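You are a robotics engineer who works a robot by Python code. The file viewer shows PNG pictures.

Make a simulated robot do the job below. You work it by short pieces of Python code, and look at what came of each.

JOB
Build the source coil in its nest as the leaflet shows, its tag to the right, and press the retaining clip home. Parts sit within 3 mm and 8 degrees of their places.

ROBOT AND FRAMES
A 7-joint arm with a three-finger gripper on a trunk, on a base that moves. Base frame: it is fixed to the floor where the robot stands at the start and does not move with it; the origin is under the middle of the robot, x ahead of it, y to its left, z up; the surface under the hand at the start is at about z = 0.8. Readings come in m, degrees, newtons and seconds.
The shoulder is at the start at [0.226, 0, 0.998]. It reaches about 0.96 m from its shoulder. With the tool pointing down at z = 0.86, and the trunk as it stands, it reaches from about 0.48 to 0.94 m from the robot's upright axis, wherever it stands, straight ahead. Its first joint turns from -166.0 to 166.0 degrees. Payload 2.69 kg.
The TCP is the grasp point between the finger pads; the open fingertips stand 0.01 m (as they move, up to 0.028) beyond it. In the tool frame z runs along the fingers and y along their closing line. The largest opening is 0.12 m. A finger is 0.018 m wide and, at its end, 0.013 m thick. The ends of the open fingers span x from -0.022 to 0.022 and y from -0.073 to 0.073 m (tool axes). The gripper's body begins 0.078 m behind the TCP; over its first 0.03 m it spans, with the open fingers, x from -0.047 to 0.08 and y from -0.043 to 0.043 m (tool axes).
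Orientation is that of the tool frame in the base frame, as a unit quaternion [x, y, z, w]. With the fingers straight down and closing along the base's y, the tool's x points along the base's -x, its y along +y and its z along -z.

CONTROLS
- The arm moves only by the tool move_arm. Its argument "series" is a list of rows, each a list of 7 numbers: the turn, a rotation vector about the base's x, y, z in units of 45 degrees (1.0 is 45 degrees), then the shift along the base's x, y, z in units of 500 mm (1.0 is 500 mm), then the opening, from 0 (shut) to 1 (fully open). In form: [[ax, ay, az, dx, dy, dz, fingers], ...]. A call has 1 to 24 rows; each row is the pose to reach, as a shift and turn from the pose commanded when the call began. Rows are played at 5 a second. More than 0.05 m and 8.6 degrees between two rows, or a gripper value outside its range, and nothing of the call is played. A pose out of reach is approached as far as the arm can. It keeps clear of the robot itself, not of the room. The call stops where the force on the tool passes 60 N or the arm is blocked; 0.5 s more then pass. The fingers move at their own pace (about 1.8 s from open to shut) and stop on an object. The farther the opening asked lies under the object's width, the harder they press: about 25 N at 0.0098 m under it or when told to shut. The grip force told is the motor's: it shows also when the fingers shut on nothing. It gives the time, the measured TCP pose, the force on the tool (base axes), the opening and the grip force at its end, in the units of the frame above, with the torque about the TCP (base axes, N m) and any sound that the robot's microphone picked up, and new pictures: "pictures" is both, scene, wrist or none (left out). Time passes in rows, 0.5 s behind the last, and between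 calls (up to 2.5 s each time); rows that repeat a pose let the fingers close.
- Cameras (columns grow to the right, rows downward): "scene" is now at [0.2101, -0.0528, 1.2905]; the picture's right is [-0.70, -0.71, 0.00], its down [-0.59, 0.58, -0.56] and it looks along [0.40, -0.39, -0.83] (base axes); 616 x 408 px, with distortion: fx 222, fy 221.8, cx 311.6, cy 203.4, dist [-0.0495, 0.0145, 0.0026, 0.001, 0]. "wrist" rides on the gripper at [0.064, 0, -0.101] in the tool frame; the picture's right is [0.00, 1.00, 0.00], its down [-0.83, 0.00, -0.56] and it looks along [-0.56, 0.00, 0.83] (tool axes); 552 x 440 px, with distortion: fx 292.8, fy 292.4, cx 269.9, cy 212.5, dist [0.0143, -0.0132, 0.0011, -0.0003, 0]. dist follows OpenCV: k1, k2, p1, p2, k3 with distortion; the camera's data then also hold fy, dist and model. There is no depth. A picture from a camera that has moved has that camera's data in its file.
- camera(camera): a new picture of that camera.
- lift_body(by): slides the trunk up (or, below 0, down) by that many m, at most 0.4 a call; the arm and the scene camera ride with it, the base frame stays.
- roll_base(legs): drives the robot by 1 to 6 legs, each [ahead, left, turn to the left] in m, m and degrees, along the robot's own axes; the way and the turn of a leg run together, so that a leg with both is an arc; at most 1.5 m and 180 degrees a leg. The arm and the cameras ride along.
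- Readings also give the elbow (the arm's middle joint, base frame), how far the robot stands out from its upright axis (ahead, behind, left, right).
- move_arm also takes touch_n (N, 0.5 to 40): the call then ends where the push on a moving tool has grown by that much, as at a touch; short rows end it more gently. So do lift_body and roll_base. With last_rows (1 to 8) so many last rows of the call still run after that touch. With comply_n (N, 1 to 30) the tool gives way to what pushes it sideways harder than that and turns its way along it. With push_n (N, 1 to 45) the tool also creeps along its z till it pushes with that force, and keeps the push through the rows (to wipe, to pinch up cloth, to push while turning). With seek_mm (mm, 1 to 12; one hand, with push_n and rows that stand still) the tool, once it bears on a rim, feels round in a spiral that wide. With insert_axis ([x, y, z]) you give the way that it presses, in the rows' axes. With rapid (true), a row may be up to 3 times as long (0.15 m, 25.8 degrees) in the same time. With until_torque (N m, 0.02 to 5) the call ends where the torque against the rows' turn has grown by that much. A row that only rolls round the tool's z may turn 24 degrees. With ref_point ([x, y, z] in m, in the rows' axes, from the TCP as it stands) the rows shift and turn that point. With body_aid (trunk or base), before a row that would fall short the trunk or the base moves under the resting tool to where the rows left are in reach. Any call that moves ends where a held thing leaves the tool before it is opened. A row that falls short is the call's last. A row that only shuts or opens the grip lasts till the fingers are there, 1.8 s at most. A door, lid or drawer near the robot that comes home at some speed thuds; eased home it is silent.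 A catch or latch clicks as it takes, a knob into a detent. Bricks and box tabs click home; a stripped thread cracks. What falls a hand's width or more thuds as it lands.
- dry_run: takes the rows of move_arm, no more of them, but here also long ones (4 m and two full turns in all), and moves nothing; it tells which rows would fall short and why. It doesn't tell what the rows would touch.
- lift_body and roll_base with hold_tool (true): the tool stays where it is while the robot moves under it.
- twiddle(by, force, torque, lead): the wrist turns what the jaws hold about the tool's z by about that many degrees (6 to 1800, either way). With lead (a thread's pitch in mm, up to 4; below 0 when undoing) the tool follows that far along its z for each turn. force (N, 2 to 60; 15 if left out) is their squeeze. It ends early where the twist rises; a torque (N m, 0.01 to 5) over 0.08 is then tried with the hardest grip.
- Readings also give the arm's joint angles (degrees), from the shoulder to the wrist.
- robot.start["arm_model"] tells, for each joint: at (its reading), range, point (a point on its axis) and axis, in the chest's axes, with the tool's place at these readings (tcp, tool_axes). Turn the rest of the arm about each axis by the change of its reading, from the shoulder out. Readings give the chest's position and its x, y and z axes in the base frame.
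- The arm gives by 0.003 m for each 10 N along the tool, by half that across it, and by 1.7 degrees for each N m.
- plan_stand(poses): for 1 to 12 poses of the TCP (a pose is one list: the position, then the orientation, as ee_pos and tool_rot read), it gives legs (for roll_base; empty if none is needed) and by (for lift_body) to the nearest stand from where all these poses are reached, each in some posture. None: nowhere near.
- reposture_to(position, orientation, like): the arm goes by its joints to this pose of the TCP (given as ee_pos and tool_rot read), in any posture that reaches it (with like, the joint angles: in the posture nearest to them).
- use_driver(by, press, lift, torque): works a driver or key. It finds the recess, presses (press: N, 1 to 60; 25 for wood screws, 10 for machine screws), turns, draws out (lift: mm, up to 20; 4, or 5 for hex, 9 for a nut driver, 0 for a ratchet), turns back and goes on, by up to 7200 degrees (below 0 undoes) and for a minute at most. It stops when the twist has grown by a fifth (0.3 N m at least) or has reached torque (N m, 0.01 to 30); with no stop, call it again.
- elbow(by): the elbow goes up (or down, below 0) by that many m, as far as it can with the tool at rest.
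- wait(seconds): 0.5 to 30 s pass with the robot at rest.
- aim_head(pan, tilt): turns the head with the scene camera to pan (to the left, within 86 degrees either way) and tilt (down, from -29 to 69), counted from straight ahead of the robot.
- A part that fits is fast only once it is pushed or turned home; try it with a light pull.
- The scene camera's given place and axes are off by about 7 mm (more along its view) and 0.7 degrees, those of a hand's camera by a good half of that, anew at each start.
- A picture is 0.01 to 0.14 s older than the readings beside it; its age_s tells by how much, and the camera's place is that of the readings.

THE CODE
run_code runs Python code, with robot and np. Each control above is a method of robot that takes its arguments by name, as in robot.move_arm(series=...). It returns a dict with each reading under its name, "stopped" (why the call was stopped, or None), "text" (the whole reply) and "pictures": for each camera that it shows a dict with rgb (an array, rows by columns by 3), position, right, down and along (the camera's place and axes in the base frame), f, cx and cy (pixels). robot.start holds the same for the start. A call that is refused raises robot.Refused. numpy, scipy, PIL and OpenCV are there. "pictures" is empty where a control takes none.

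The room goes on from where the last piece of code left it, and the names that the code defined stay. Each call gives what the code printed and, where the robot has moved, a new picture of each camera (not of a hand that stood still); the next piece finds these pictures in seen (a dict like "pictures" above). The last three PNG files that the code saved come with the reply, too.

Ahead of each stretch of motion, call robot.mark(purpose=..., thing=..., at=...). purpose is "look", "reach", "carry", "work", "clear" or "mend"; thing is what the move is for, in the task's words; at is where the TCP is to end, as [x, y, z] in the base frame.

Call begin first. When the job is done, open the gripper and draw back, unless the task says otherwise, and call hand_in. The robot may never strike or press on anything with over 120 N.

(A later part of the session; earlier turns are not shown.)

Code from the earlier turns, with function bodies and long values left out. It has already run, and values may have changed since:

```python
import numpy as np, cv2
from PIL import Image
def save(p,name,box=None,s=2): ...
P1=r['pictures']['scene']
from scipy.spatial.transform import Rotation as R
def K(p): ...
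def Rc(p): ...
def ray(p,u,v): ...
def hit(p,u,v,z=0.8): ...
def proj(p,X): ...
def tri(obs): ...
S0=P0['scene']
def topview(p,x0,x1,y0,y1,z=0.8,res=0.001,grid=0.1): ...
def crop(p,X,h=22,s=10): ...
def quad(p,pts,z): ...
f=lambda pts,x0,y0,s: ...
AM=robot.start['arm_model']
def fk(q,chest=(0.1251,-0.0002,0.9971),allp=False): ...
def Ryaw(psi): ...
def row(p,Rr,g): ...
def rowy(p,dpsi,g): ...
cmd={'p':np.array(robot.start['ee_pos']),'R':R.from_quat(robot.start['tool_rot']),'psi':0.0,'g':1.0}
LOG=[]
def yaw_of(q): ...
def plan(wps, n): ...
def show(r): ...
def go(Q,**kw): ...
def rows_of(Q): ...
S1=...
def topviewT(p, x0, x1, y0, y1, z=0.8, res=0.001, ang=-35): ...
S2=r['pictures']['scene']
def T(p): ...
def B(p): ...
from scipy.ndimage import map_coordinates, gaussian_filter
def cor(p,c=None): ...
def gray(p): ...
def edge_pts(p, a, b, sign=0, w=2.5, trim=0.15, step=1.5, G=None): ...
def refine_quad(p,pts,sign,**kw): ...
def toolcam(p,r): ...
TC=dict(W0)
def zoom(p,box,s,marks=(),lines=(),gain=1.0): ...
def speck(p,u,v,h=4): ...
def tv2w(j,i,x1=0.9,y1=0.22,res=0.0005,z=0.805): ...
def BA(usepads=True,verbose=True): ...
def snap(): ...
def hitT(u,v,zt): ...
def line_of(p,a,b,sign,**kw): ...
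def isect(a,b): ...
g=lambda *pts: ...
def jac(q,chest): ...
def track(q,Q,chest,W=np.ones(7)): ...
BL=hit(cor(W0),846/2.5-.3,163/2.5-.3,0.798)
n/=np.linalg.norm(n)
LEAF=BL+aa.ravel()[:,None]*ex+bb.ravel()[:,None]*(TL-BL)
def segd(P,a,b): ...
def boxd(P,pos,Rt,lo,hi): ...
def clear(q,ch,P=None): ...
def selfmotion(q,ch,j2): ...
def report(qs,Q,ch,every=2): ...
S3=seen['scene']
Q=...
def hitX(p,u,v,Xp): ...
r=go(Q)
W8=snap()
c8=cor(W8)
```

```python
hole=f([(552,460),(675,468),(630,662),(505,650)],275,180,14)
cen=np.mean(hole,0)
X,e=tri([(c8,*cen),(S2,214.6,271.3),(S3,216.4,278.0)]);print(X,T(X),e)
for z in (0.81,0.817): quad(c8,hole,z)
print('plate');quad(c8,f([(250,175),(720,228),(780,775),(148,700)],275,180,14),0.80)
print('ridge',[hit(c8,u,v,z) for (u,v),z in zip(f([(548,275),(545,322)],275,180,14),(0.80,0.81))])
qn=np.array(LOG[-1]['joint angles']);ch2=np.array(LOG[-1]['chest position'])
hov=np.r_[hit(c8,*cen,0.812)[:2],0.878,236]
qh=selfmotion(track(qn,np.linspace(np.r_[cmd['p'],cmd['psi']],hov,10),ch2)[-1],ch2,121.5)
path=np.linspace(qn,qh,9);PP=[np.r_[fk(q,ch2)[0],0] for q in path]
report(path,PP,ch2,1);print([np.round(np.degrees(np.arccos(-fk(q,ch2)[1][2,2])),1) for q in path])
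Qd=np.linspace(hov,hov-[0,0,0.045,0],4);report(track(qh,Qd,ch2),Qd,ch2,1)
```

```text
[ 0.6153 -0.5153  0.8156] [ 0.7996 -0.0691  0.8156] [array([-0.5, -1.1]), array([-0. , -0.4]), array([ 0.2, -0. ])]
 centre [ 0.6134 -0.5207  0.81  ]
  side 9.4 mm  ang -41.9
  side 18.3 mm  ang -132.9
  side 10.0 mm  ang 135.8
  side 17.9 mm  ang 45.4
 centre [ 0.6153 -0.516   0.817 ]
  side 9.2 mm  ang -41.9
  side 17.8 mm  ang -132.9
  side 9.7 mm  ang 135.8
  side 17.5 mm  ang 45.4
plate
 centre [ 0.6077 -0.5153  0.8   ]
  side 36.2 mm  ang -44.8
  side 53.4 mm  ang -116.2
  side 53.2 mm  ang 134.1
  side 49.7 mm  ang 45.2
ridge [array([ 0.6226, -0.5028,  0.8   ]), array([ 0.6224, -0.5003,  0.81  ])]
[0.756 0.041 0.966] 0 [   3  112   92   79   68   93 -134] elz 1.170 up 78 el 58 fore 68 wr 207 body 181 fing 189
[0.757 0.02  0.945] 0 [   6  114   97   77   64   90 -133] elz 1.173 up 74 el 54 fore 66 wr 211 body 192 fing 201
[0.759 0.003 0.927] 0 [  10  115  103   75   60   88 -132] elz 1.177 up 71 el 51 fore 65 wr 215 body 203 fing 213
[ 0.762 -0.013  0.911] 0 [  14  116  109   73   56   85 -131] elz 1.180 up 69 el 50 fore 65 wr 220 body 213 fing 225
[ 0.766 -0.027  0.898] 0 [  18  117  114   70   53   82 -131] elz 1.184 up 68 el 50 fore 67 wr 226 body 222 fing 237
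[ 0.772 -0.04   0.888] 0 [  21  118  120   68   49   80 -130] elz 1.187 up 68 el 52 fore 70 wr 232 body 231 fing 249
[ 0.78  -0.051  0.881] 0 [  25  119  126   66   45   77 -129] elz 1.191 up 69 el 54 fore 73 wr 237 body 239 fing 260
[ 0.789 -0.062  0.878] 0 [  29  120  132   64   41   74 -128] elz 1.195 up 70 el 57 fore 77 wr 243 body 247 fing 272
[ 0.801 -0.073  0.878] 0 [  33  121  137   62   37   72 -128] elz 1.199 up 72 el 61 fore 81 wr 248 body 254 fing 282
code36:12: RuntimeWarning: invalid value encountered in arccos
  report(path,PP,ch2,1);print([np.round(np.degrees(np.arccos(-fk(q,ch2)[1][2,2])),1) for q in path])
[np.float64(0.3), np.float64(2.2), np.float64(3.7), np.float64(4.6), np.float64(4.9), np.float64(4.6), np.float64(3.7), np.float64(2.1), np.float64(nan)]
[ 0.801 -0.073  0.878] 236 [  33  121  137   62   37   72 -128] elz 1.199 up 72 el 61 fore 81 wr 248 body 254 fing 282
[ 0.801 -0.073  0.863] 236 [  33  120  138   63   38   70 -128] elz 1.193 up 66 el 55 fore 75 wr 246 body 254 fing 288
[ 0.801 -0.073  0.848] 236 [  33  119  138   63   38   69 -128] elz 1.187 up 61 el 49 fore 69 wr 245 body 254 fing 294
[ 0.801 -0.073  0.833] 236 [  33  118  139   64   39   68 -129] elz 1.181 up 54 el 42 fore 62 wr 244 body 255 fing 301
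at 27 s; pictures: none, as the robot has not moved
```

```python
hov=np.array([0.6149,-0.5168,0.876,226.3])
qh=selfmotion(track(qn,np.linspace(np.r_[cmd['p'],cmd['psi']],hov,10),ch2)[-1],ch2,121.0);print(qh)
robot.mark(purpose="reach", thing="washer", at=[0.6149,-0.5168,0.842])
r=robot.reposture_to(position=hov[:3].tolist(),orientation=Ryaw(hov[3]).as_quat().tolist(),like=[float(a) for a in qh]);LOG.append(r);show(r)
cmd.update(p=hov[:3].copy(),psi=hov[3],R=Ryaw(hov[3]))
print(clear(r['joint angles'],np.array(r['chest position'])))
W9=snap();print({k:v for k,v in W9.items() if k in('position','right','down','along')})
Image.fromarray(zoom(W9,(200,80,340,220),7,gain=1.2)).save('z.png')
```

```text
[  31.4319  120.9708  135.4306   62.8947   39.245    71.9711 -118.7973]
t 29.3 pos [0.6141, -0.5183, 0.8758] yaw -133.69 zaxis [ 0.0016 -0.0037 -1.    ] F [0.3, 0.0, 0.0] M [0.02, 0.02, 0.02] w 0.0591 gf 0.1 stopped None
  q [30.3, 120.2, 133.0, 63.2, 41.5, 72.4, -119.8] elbow [0.4905, -0.1858, 1.1955] chest [0.1253, 0.0006, 1.0331] base [0.0011, -0.0018, 0.1]
{'up': np.float64(0.06830932613677243), 'el': np.float64(0.05570006899252271), 'fore': np.float64(0.07565969761255863), 'wr': np.float64(0.24444782089664974), 'body': np.float64(0.2569927895969413), 'fing': np.float64(0.2825285100804955)}
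{'position': array([ 0.6589, -0.4684,  0.977 ]), 'right': array([ 0.7271, -0.6865,  0.0029]), 'down': array([-0.5714, -0.6029,  0.5568]), 'along': array([-0.3805, -0.4065, -0.8306])}
at 29 s; pictures: scene, wrist, z.png
```

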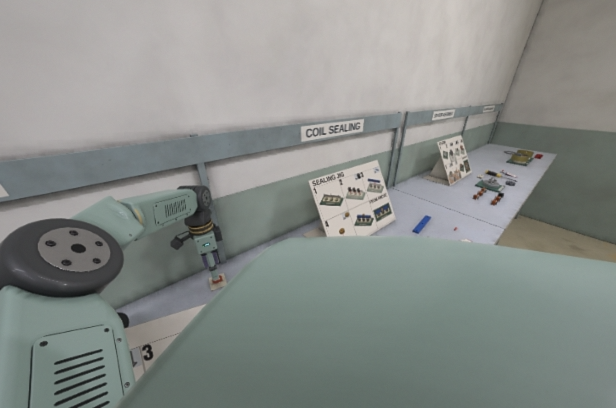

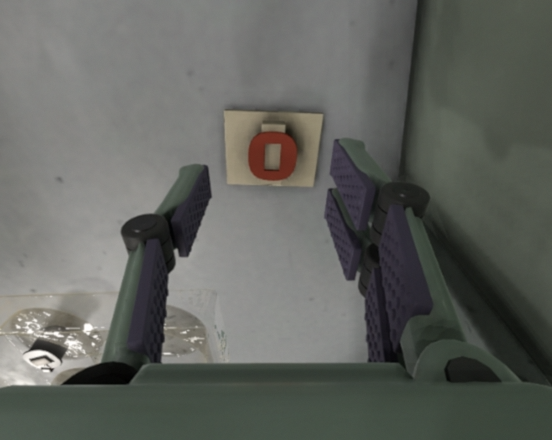

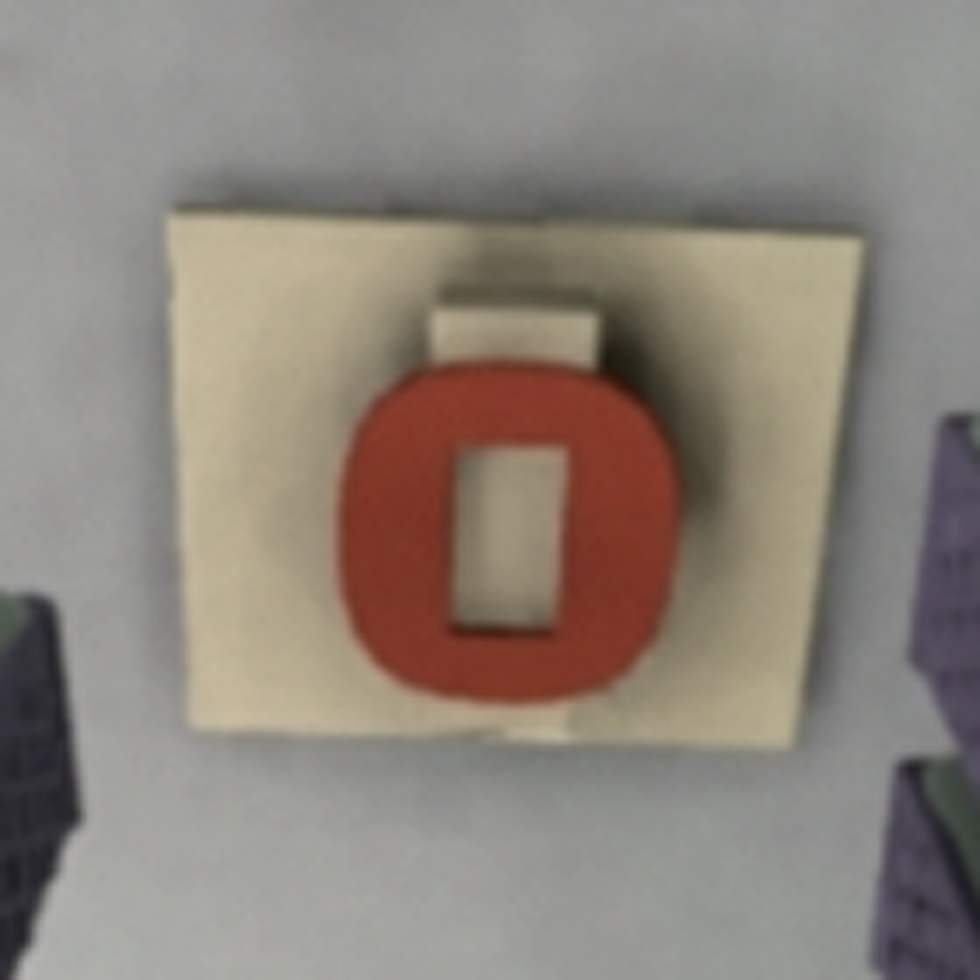

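```python
def chan(p,fn):
    q=dict(p);a=fn(p['rgb'].astype(float));q['rgb']=np.dstack([a,a,a]);return q
red=lambda a:(a[...,0]-a[...,1])/(a.sum(2)+20)*300
h9=refine_quad(chan(W9,red),f([(457,445),(570,447),(552,640),(447,637)],200,80,7),-1,w=2,step=0.7,trim=0.2)
h8=refine_quad(chan(W8,red),hole,-1,w=2,step=0.5,trim=0.2)
print(h9,h8)
c9=cor(W9)
for k in range(4): print(tri([(c8,*h8[k]),(c9,*h9[k])]))
pl9=refine_quad(W9,f([(167,212),(865,238),(797,750),(190,725)],200,80,7),1,w=2,trim=0.05)
pl8=np.array(f([(250,175),(148,700)],275,180,14))
print('plate',tri([(c8,*pl8[0]),(c9,*pl9[0])]),tri([(c8,*pl8[1]),(c9,*pl9[3])]))
for uv in ((697/2.5,431/2.5),(616/2.5,645/2.5)):
    s8=speck(W8,*uv,h=2);X=hit(c8,*s8,0.797);s9=speck(W9,*proj(c9,X)[0],h=3);print(proj(c9,X)[0],s9,tri([(c8,*s8),(c9,*s9)]))
for z in (0.812,0.816): quad(c9,h9,z);quad(c8,h8,z)
quad(c9,pl9,0.80)
Image.fromarray(zoom(W9,(0,280,240,400),6,gain=1.2)).save('z.png')
```

```text
[[264.5222 142.8518]
 [280.9953 142.7924]
 [279.4671 169.6286]
 [263.3532 169.1692]] [[313.7064 211.8648]
 [323.3896 212.8453]
 [319.5827 226.7137]
 [310.2628 225.5395]]
(array([ 0.6171, -0.5093,  0.8114]), [array([ 0.3, -0.2]), array([-0.4,  0.4])])
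(array([ 0.6247, -0.5155,  0.8131]), [array([ 0.2, -0.1]), array([-0.3,  0.3])])
(array([ 0.6126, -0.5272,  0.8146]), [array([ 0.3, -0.3]), array([-0.5,  0.6])])
(array([ 0.6051, -0.5206,  0.8134]), [array([ 0.3, -0.3]), array([-0.5,  0.6])])
plate (array([ 0.6107, -0.4805,  0.8022]), [array([ 0.4, -0.3]), array([-0.6,  0.7])]) (array([ 0.5765, -0.5144,  0.8037]), [array([ 0.2, -0.3]), array([-0.3,  0.5])])
[191.1279  74.9627] [189.6019  72.6729] (array([ 0.612 , -0.4542,  0.7998]), [array([ 0.1, -0.1]), array([-0.2,  0.2])])
[179.8879 239.5108] [173.3795 239.3741] (array([ 0.5167, -0.5168,  0.8092]), [array([-0.1,  0.4]), array([ 0.1, -0.6])])
 centre [ 0.615  -0.5185  0.812 ]
  side 9.8 mm  ang -43.2
  side 17.5 mm  ang -135.2
  side 10.1 mm  ang 134.8
  side 17.1 mm  ang 43.7
 centre [ 0.6142 -0.519   0.812 ]
  side 10.4 mm  ang -44.3
  side 18.3 mm  ang -134.9
  side 10.4 mm  ang 133.8
  side 17.9 mm  ang 45.2
 centre [ 0.6161 -0.5172  0.816 ]
  side 9.6 mm  ang -43.2
  side 17.1 mm  ang -135.2
  side 9.9 mm  ang 134.8
  side 16.7 mm  ang 43.7
 centre [ 0.6152 -0.5164  0.816 ]
  side 10.2 mm  ang -44.3
  side 18.0 mm  ang -134.9
  side 10.2 mm  ang 133.8
  side 17.6 mm  ang 45.2
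 centre [ 0.6139 -0.5193  0.8   ]
  side 59.7 mm  ang -45.1
  side 50.0 mm  ang -135.6
  side 59.8 mm  ang 134.4
  side 49.6 mm  ang 44.3
at 29 s; pictures: z.png
```

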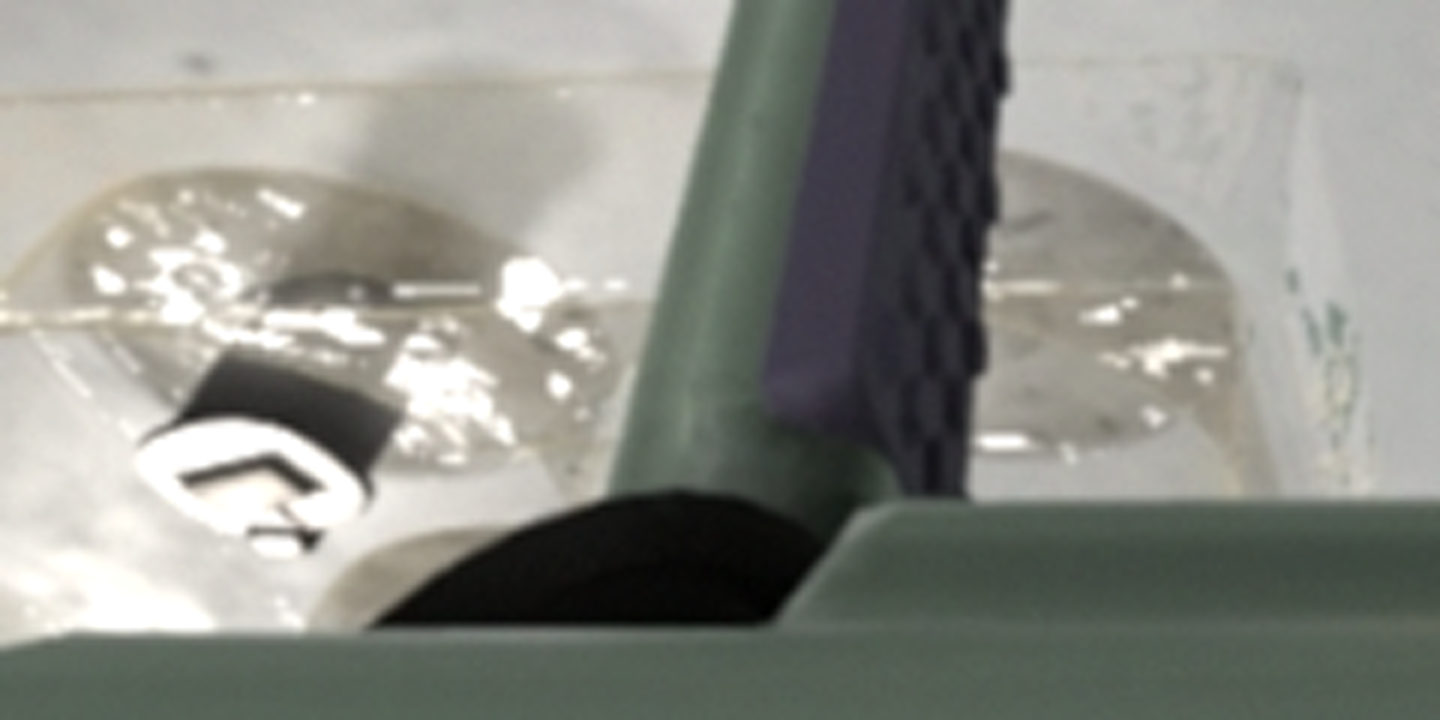

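```python
g=lambda *pts: f(pts,275,180,14)
Ln=line_of(W8,*g((250,175),(560,210)),1,w=2,trim=0.1,step=0.7)
Lf=line_of(W8,*g((148,700),(400,735)),-1,w=2,trim=0.1,step=0.7)
Lle=line_of(W8,*g((250,175),(148,700)),-1,w=2,trim=0.1,step=0.7)
a8,b8=isect(Ln,Lle),isect(Lf,Lle);print(a8,b8,pl8)
zp=0.7995
off=(hit(c9,*pl9[0],zp)+hit(c9,*pl9[3],zp)-hit(c8,*a8,zp)-hit(c8,*b8,zp))/2;print('off',off,np.linalg.norm(hit(c8,*a8,zp)-hit(c8,*b8,zp)))
c8s=dict(c8);c8s['position']=c8['position']+off
print('washer top',tri([(c8s,*h8.mean(0)),(c9,*h9.mean(0))]))
rt=f([(433,305),(600,310),(572,742),(425,738)],200,80,7)
for z in (0.8075,0.8095): quad(c9,rt,z)
print('tool frame')
for zt in (0.075,0.077): quad(cor(TC),pl9,zt)
quad(cor(TC),h9,0.066)
# outline
m=(gaussian_filter(red(W9['rgb'].astype(float)),0.7)>45).astype(np.uint8)
cs,_=cv2.findContours(cv2.resize(gaussian_filter(red(W9['rgb'].astype(float)),0.5)[120:190,240:305].astype(np.float32),None,fx=8,fy=8,interpolation=cv2.INTER_CUBIC).__gt__(55).astype(np.uint8),cv2.RETR_EXTERNAL,cv2.CHAIN_APPROX_NONE)
cn=max(cs,key=len)[:,0];Pw=np.array([hitT(u,v,0.066) for u,v in f(cn,240,120,8)]);print(Pw.min(0),Pw.max(0))
```

```text
[292.8663 192.0751] [284.644  229.5419] [[292.3929 192.0357]
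 [285.1071 229.5357]]
off [0.0009 0.0015 0.    ] 0.0498709495744925
washer top (array([ 0.6144, -0.5192,  0.8093]), [array([-0.,  0.]), array([ 0., -0.])])
 centre [ 0.6138 -0.5198  0.8075]
  side 14.0 mm  ang -45.1
  side 41.1 mm  ang -135.3
  side 14.0 mm  ang 134.8
  side 41.1 mm  ang 44.8
 centre [ 0.6143 -0.5192  0.8095]
  side 13.9 mm  ang -45.1
  side 40.6 mm  ang -135.3
  side 13.8 mm  ang 134.8
  side 40.6 mm  ang 44.8
tool frame
 centre [-0.003   0.0017  0.075 ]
  side 59.4 mm  ang 91.7
  side 49.6 mm  ang -177.8
  side 59.4 mm  ang -87.9
  side 49.2 mm  ang 2.3
 centre [-0.0038  0.0017  0.077 ]
  side 60.0 mm  ang 91.7
  side 50.2 mm  ang -177.8
  side 60.1 mm  ang -87.9
  side 49.8 mm  ang 2.3
 centre [-0.003  0.002  0.066]
  side 9.9 mm  ang 89.7
  side 17.6 mm  ang -178.1
  side 10.2 mm  ang -88.3
  side 17.3 mm  ang 2.9
[-0.0189 -0.0127  0.066 ] [0.0126 0.0169 0.066 ]
at 29 s; pictures: none, as the robot has not moved
```

```python
def tool2base(dx,dy,psi=None):
    M=Ryaw(cmd['psi'] if psi is None else psi).as_matrix();return M@np.array([dx,dy,0])
p=cmd['p']+tool2base(-0.0034,0.002);p[2]=0.8328;print(p)
robot.mark(purpose="reach", thing="washer", at=p.tolist())
r=go(plan([(p[0],p[1],0.856,224.3,0.38),(p[0],p[1],p[2],224.3,0.335)],7))
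print(clear(r['joint angles'],np.array(r['chest position'])))
W10=snap();print({k:v for k,v in W10.items() if k in('position','right','down','along')})
Image.fromarray(zoom(W10,(190,100,350,240),7,gain=1.2)).save('z.png')
```

```text
[ 0.614  -0.5206  0.8328]
t 31.1 pos [0.614, -0.5216, 0.8337] yaw -135.70 zaxis [-0.0023  0.0056 -1.    ] F [-0.9, -0.1, 0.4] M [-0.01, -0.02, 0.0] w 0.0404 gf 0.1 stopped None
  q [27.5, 111.9, 123.3, 62.8, 54.0, 73.7, -122.5] elbow [0.5146, -0.1849, 1.1505] chest [0.1254, 0.0005, 1.0336] base [0.0011, -0.0018, 0.1]
   ["joints allow a turn about the tool's z of: [300.0, -60.0]"]
{'up': np.float64(0.02758136275763043), 'el': np.float64(0.011092327045866018), 'fore': np.float64(0.03657173507222118), 'wr': np.float64(0.24523452293997094), 'body': np.float64(0.2646289994908502), 'fing': np.float64(0.30503311023947594)}
{'position': array([ 0.6604, -0.4752,  0.9333]), 'right': array([ 0.7013, -0.7128, -0.0028]), 'down': array([-0.5919, -0.5846,  0.5549]), 'along': array([-0.3971, -0.3875, -0.832 ])}
at 31 s; pictures: scene, wrist, z.png
```

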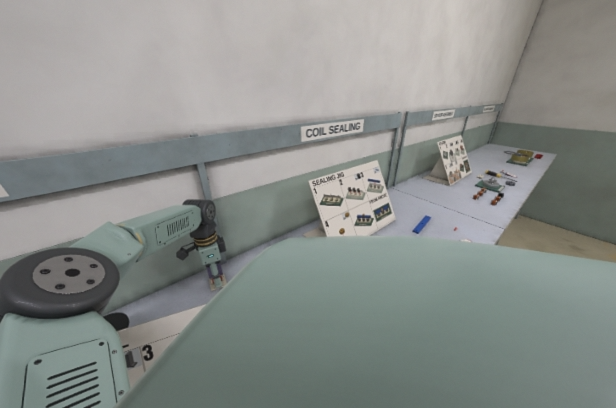

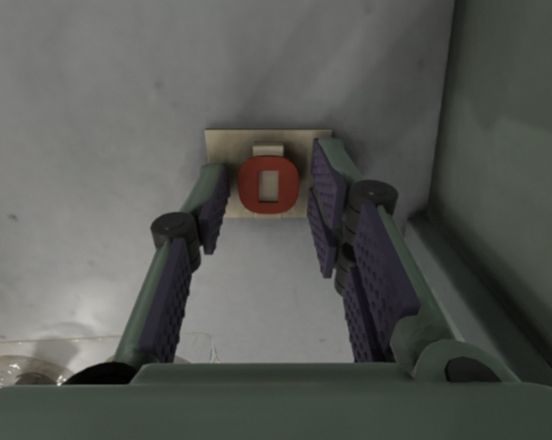

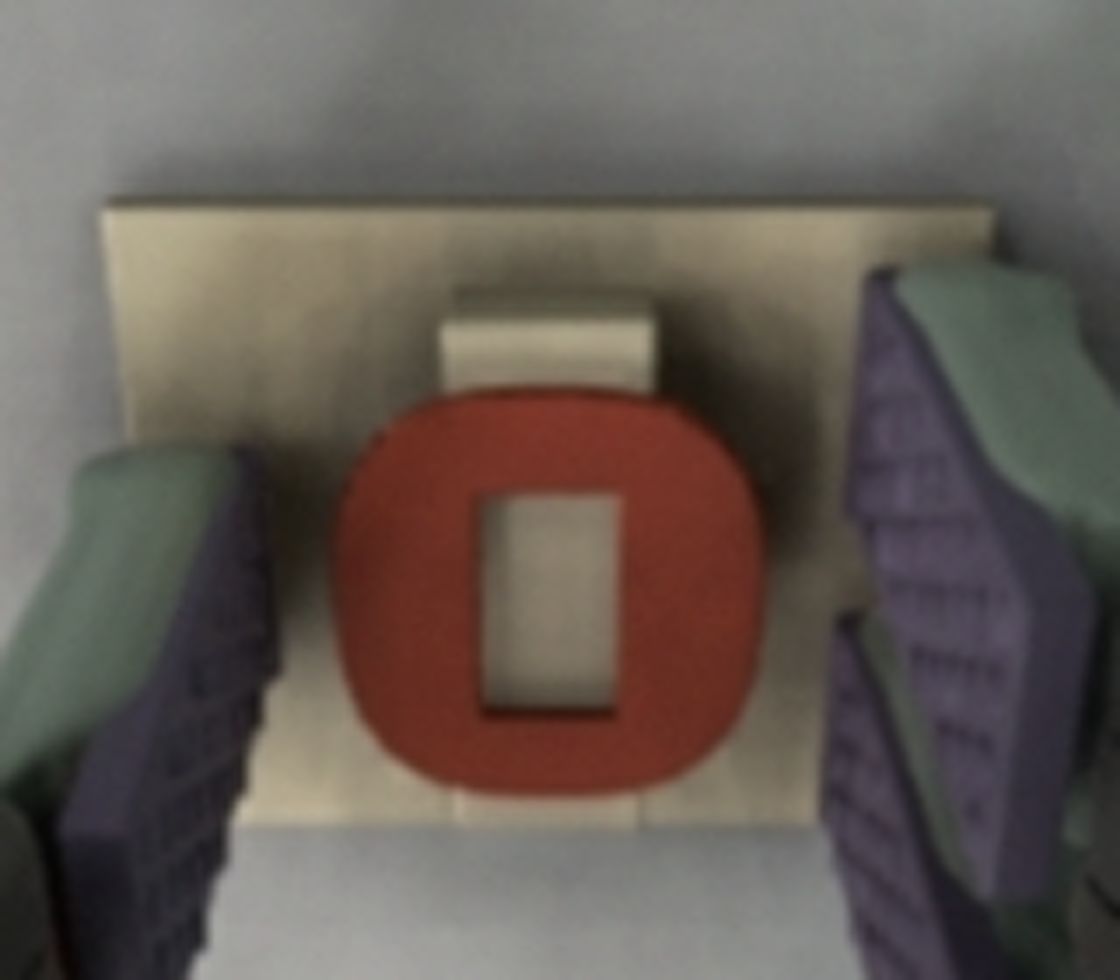

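```python
g=lambda *pts: f(pts,190,100,7)
h10=refine_quad(chan(W10,red),g((477,492),(625,492),(618,720),(480,720)),-1,w=2,step=0.7,trim=0.2)
for zt in (0.032,0.034): print(zt,np.linalg.norm(hitT(*g((103,208))[0],zt)-hitT(*g((995,210))[0],zt)),hitT(*g((550,208))[0],zt),hitT(*g((350,826))[0],zt))
quad(cor(TC),h10,0.0235)
S10=seen['scene']
def cyl(q,ch,j,rad,h0,h1):
    T_=np.eye(3);pos,Rt,pts=fk(q,ch,True)
    for i in range(j):
        a=np.array(AM['axis'][i]);T_=T_@R.from_rotvec(a/np.linalg.norm(a)*np.radians(q[i]-AM['at'][i])).as_matrix()
    ax=T_@np.array(AM['axis'][j]);e1=np.cross(ax,[0.3,0.1,1]);e1/=np.linalg.norm(e1);e2=np.cross(ax,e1)
    t=np.linspace(0,2*np.pi,40)[:,None]
    return [pts[j]+ax*h+rad*(np.cos(t)*e1+np.sin(t)*e2) for h in (h0,h1)],ax
ims=[]
for S,r_ in ((P1,robot.start),(S1,LOG[0])):
    C,ax=cyl(r_['joint angles'],np.array(r_['chest position']),3,0.05,-0.06,0.06);print(ax)
    ims.append(zoom(S,(40,60,220,200),4,np.vstack([proj(S,c) for c in C])))
Image.fromarray(np.hstack(ims)).save('z.png')
C,ax=cyl(LOG[-1]['joint angles'],np.array(LOG[-1]['chest position']),3,0.05,-0.06,0.06);print(ax,min(np.linalg.norm(LEAF-c,axis=1).min() for c in np.vstack(C)))
Image.fromarray(np.hstack([zoom(S3,(0,220,240,408),3),zoom(S10,(0,220,240,408),3,np.vstack([proj(S10,c) for c in C]))])).save('z2.png')
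```

```text
0.032 0.05962958398808053 [ 0.0247 -0.0003  0.032 ] [-0.0255 -0.0164  0.032 ]
0.034 0.06050682743050306 [ 0.0241 -0.0003  0.034 ] [-0.0268 -0.0167  0.034 ]
 centre [-0.0007 -0.0003  0.0235]
  side 9.9 mm  ang 89.1
  side 17.5 mm  ang 179.6
  side 10.1 mm  ang -88.1
  side 17.0 mm  ang 0.4
[ 0.668  -0.1485 -0.7292]
[ 0.367   0.1814 -0.9124]
[ 0.5301  0.3431 -0.7754] 0.014209266075949908
at 31 s; pictures: z.png, z2.png
```

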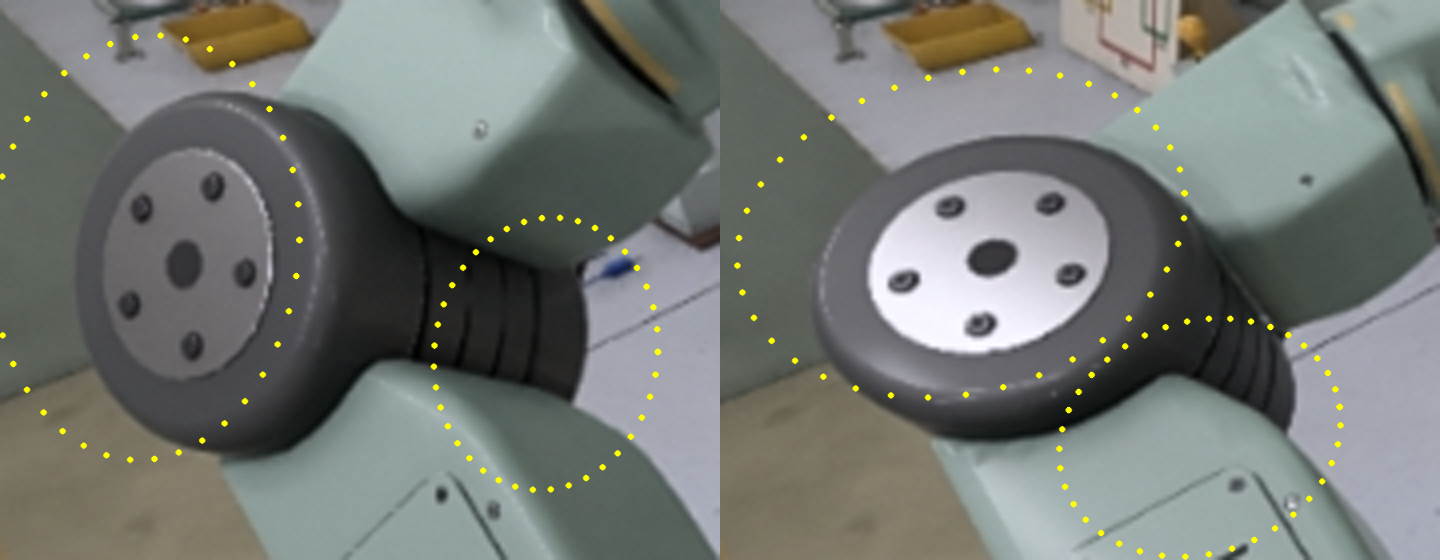

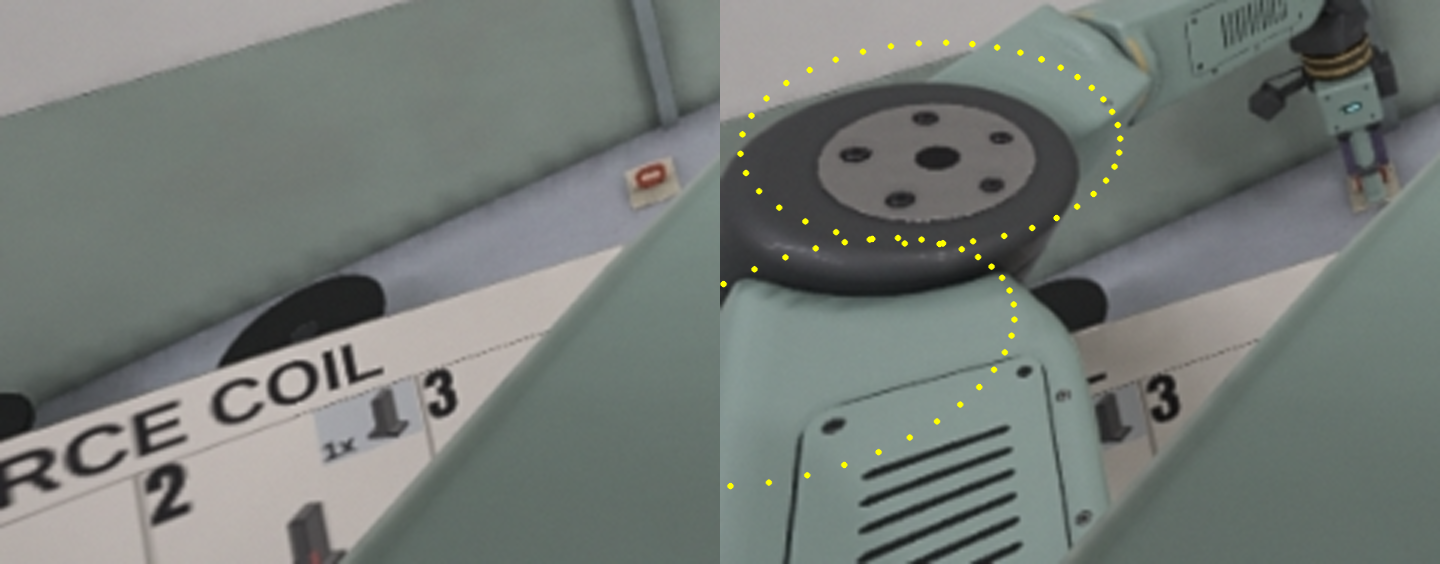

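```python
def onleaf(p,u,v):
    d=ray(p,u,v);o=p['position'];return o+d*((BL-o)@n)/(d@n)
print(onleaf(S3,440/3,220+392/3),onleaf(S10,442/3,220+402/3),onleaf(S2,348/2.5,847/2.5))
robot.mark(purpose="reach", thing="washer", at=cmd['p'].tolist())
r=go([list(cmd['p'])+[224.3,0.18]]*2)
print(clear(r['joint angles'],np.array(r['chest position'])))
W11=snap();print({k:v for k,v in W11.items() if k in('position','right','down','along')})
Image.fromarray(zoom(W11,(190,100,350,240),7,gain=1.2)).save('z.png')
h11=refine_quad(chan(W11,red),h10,-1,w=3,step=0.7,trim=0.2);quad(cor(TC),h11,0.023)
```

```text
[ 0.4648 -0.2045  1.0241] [ 0.4647 -0.2031  1.0221] [ 0.4642 -0.2044  1.0233]
t 32.2 pos [0.6139, -0.5216, 0.8338] yaw -135.70 zaxis [ 0.0003  0.0045 -1.    ] F [0.6, 0.2, -0.3] M [-0.01, 0.01, 0.01] w 0.0298 gf 15.0 stopped None
  q [27.5, 111.9, 123.4, 62.8, 53.9, 73.7, -122.5] elbow [0.5146, -0.1849, 1.1505] chest [0.1253, 0.0006, 1.0336] base [0.0011, -0.0018, 0.1]
   ['mean force: [-0.12, -0.07, 0.29]', "joints allow a turn about the tool's z of: [300.0, -60.0]"]
{'up': np.float64(0.027584027737008923), 'el': np.float64(0.011053253906997351), 'fore': np.float64(0.03645811566654289), 'wr': np.float64(0.24512050461654966), 'body': np.float64(0.26445969247017415), 'fing': np.float64(0.3049166372460182)}
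{'position': array([ 0.6603, -0.4752,  0.9335]), 'right': array([ 0.7013, -0.7129, -0.0026]), 'down': array([-0.5921, -0.5845,  0.5549]), 'along': array([-0.397 , -0.3876, -0.832 ])}
 centre [-0.0002  0.0002  0.023 ]
  side 10.0 mm  ang 88.8
  side 17.4 mm  ang 179.7
  side 9.8 mm  ang -90.0
  side 17.1 mm  ang -1.2
at 32 s; pictures: scene, wrist, z.png
```

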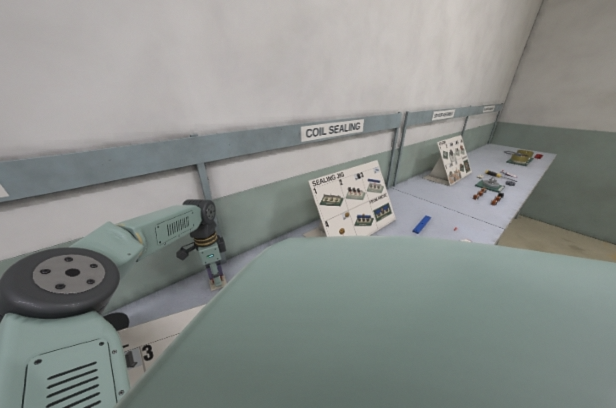

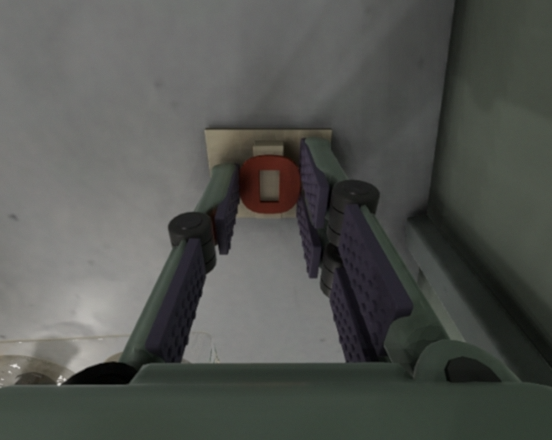

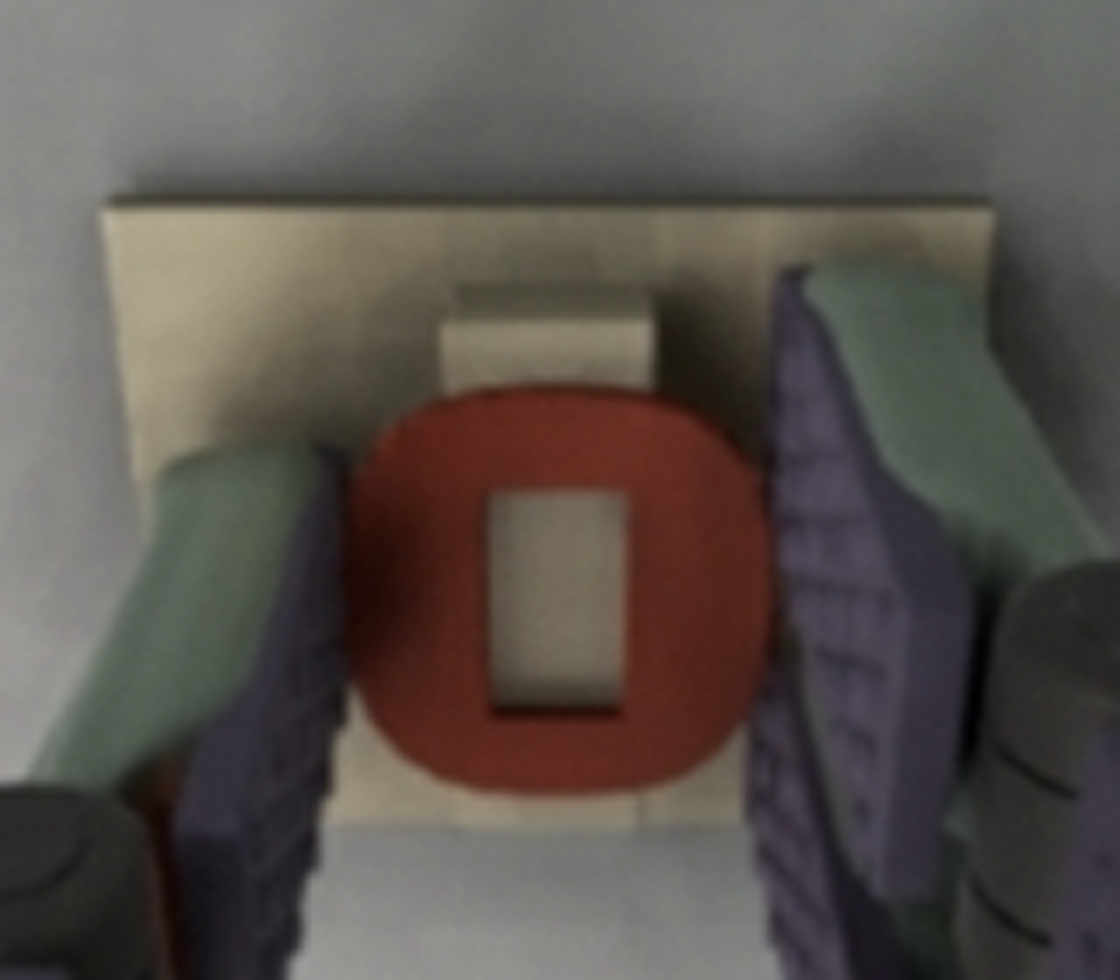

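```python
RNG=np.array(AM['range']);RNG[1,1]=112.5
robot.mark(purpose="carry", thing="washer", at=[0.6243,0.0748,0.842])
Q=plan([(0.6135,-0.519,0.87,224.3,0.18),list(B([0.765,-0.035,0.975]))+[222,0.18]],8)
ch2=np.array(LOG[-1]['chest position'])
report(track(LOG[-1]['joint angles'],Q,ch2),Q,ch2,1)
r=go(Q)
print(clear(r['joint angles'],np.array(r['chest position'])))
W12=snap();print({k:v for k,v in W12.items() if k in('position','right','down','along')})
Image.fromarray(zoom(W12,(0,200,300,400),5,gain=1.2)).save('z.png')
```

```text
[ 0.801 -0.074  0.846] 224 [  27  112  120   63   56   76 -123] elz 1.151 up 29 el 12 fore 38 wr 245 body 263 fing 299
[ 0.801 -0.074  0.864] 224 [  26  112  117   62   58   79 -124] elz 1.153 up 31 el 14 fore 41 wr 246 body 262 fing 290
[ 0.799 -0.072  0.885] 224 [  24  112  112   62   60   82 -124] elz 1.154 up 34 el 16 fore 43 wr 247 body 259 fing 280
[ 0.794 -0.067  0.908] 223 [  22  112  107   63   63   85 -125] elz 1.156 up 37 el 19 fore 46 wr 247 body 254 fing 268
[ 0.787 -0.06   0.929] 223 [  20  111  102   65   65   89 -126] elz 1.158 up 41 el 22 fore 50 wr 245 body 246 fing 255
[ 0.779 -0.051  0.949] 222 [  18  111   98   67   67   92 -126] elz 1.160 up 45 el 26 fore 53 wr 242 body 236 fing 242
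[ 0.771 -0.042  0.964] 222 [  16  111   94   69   69   94 -127] elz 1.162 up 49 el 29 fore 56 wr 240 body 226 fing 230
[ 0.765 -0.035  0.975] 222 [  14  112   93   70   68   95 -127] elz 1.168 up 58 el 38 fore 64 wr 238 body 219 fing 222
t 34.3 pos [0.6072, -0.466, 0.9746] yaw -137.80 zaxis [ 0.0007 -0.0019 -1.    ] F [0.0, 0.2, 0.0] M [0.04, 0.01, -0.01] w 0.0298 gf 14.8 stopped None
  q [13.7, 112.8, 93.3, 70.8, 67.5, 94.3, -126.8] elbow [0.5403, -0.1131, 1.1709] chest [0.1261, -0.0004, 1.0304] base [0.0011, -0.0018, 0.1]
   ["joints allow a turn about the tool's z of: [300.0, -50.0]"]
{'up': np.float64(0.05744478561146628), 'el': np.float64(0.03760700162884539), 'fore': np.float64(0.06374849244249349), 'wr': np.float64(0.2364676645905328), 'body': np.float64(0.21823082728109905), 'fing': np.float64(0.22187359621552835)}
{'position': array([ 0.6547, -0.4231,  1.0752]), 'right': array([ 0.6739, -0.7388,  0.0038]), 'down': array([-0.6158, -0.5589,  0.5553]), 'along': array([-0.4082, -0.3765, -0.8317])}
at 34 s; pictures: scene, wrist, z.png
```

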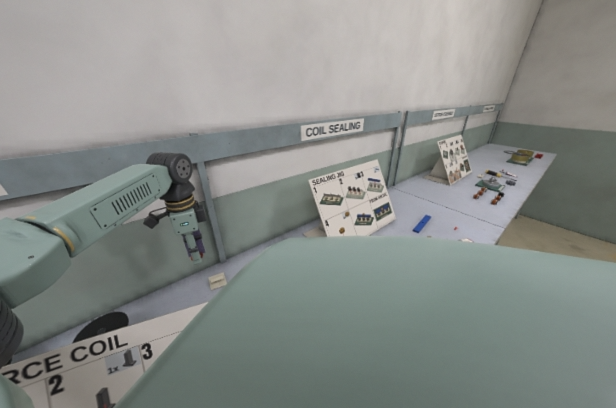

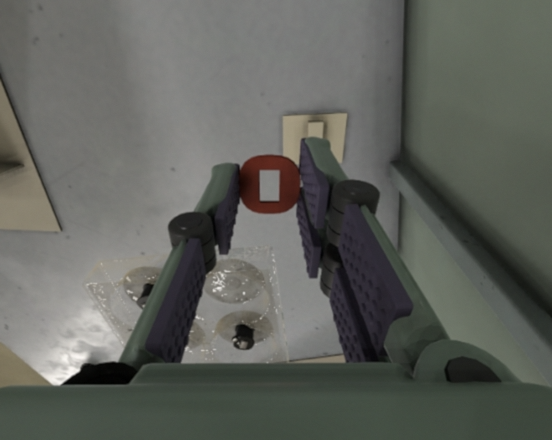

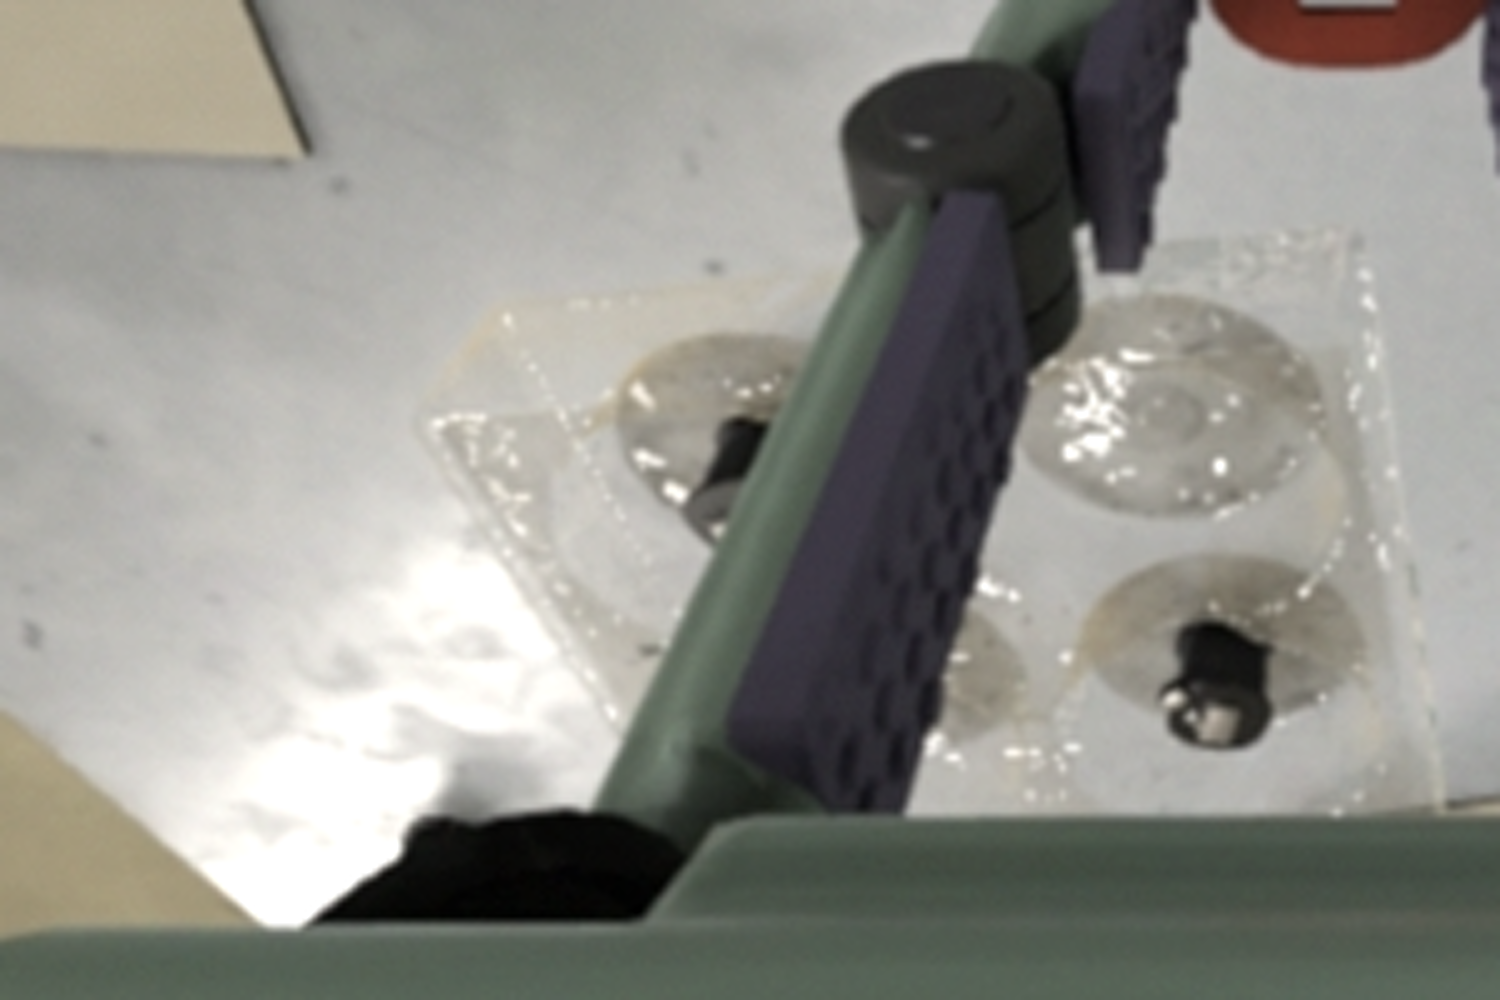

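```python
Q=plan([list(B([0.735,0.15,0.978]))+[214,0.18],list(B([0.69,0.375,0.975]))+[193,0.18],list(B([0.545,0.435,0.945]))+[160,0.18],[0.6243,0.0748,0.880,144.9,0.18]],22)
print(np.abs(np.diff(Q[:,3])).max(),np.linalg.norm(np.diff(Q[:,:3],axis=0),axis=1).max())
ch2=np.array(LOG[-1]['chest position'])
qs=track(LOG[-1]['joint angles'],Q,ch2);report(qs,Q,ch2,2)
ok=min(min(clear(q,ch2).values()) for q in qs)>0.03 and 'every' in robot.dry_run(series=rows_of(Q))['text'];print(ok)
if ok:
    robot.mark(purpose="carry", thing="washer", at=[0.6243,0.0748,0.842])
    r=go(Q)
    W13=snap();print({k:v for k,v in W13.items() if k in('position','right','down','along')})
    Image.fromarray(zoom(W13,(190,70,350,230),7,gain=1.2)).save('z.png')
```

```text
7.687437367074381 0.0414369762118141
[ 0.762 -0.017  0.976] 221 [  11  113   92   73   68   95 -126] elz 1.168 up 61 el 42 fore 65 wr 231 body 211 fing 215
[0.755 0.03  0.977] 220 [   4  113   90   77   68   95 -122] elz 1.169 up 75 el 55 fore 70 wr 214 body 192 fing 195
[0.746 0.089 0.978] 217 [  -4  113   88   82   68   95 -116] elz 1.170 up 98 el 78 fore 74 wr 193 body 167 fing 169
[0.734 0.157 0.978] 213 [ -13  112   86   85   68   95 -107] elz 1.167 up 129 el 109 fore 78 wr 169 body 132 fing 137
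[0.725 0.236 0.978] 208 [-21 111  85  85  70  96 -94] elz 1.160 up 162 el 142 fore 79 wr 146 body 96 fing 105
[0.714 0.316 0.977] 201 [-28 109  84  82  72  98 -78] elz 1.151 up 190 el 172 fore 89 wr 129 body 58 fing 82
[0.686 0.38  0.975] 191 [-35 108  83  82  73  99 -62] elz 1.143 up 209 el 205 fore 112 wr 126 body 70 fing 106
[0.625 0.418 0.966] 177 [-46 106  80  91  74  99 -46] elz 1.133 up 209 el 259 fore 131 wr 115 body 47 fing 82
[0.56  0.434 0.95 ] 163 [-57 103  77 102  75 100 -31] elz 1.117 up 209 el 306 fore 135 wr 110 body 66 fing 68
[0.516 0.433 0.927] 153 [-64  99  77 111  76  99 -23] elz 1.098 up 209 el 333 fore 129 wr 104 body 73 fing 56
[0.481 0.425 0.894] 147 [-70  96  78 118  79  97 -17] elz 1.076 up 209 el 349 fore 123 wr 98 body 59 fing 43
[0.468 0.419 0.88 ] 144 [-72  95  79 121  80  97 -16] elz 1.067 up 209 el 355 fore 120 wr 95 body 50 fing 37
True
t 39.1 pos [0.6237, 0.0743, 0.8801] yaw 144.72 zaxis [ 0.0006  0.0019 -1.    ] F [-0.6, 0.2, 0.1] M [0.03, -0.02, -0.02] w 0.0298 gf 15.0 stopped None
  q [-71.7, 95.3, 79.6, 121.6, 80.0, 96.1, -15.7] elbow [0.3709, 0.3285, 1.0728] chest [0.1257, -0.0007, 1.0317] base [0.0011, -0.0018, 0.1]
   ["joints allow a turn about the tool's z of: [180.0, -160.0]"]
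{'position': array([0.6772, 0.0376, 0.98  ]), 'right': array([-0.5709, -0.8211, -0.0006]), 'down': array([-0.6818,  0.4736,  0.5576]), 'along': array([-0.4575,  0.3187, -0.8302])}
at 39 s; pictures: scene, wrist, z.png
```

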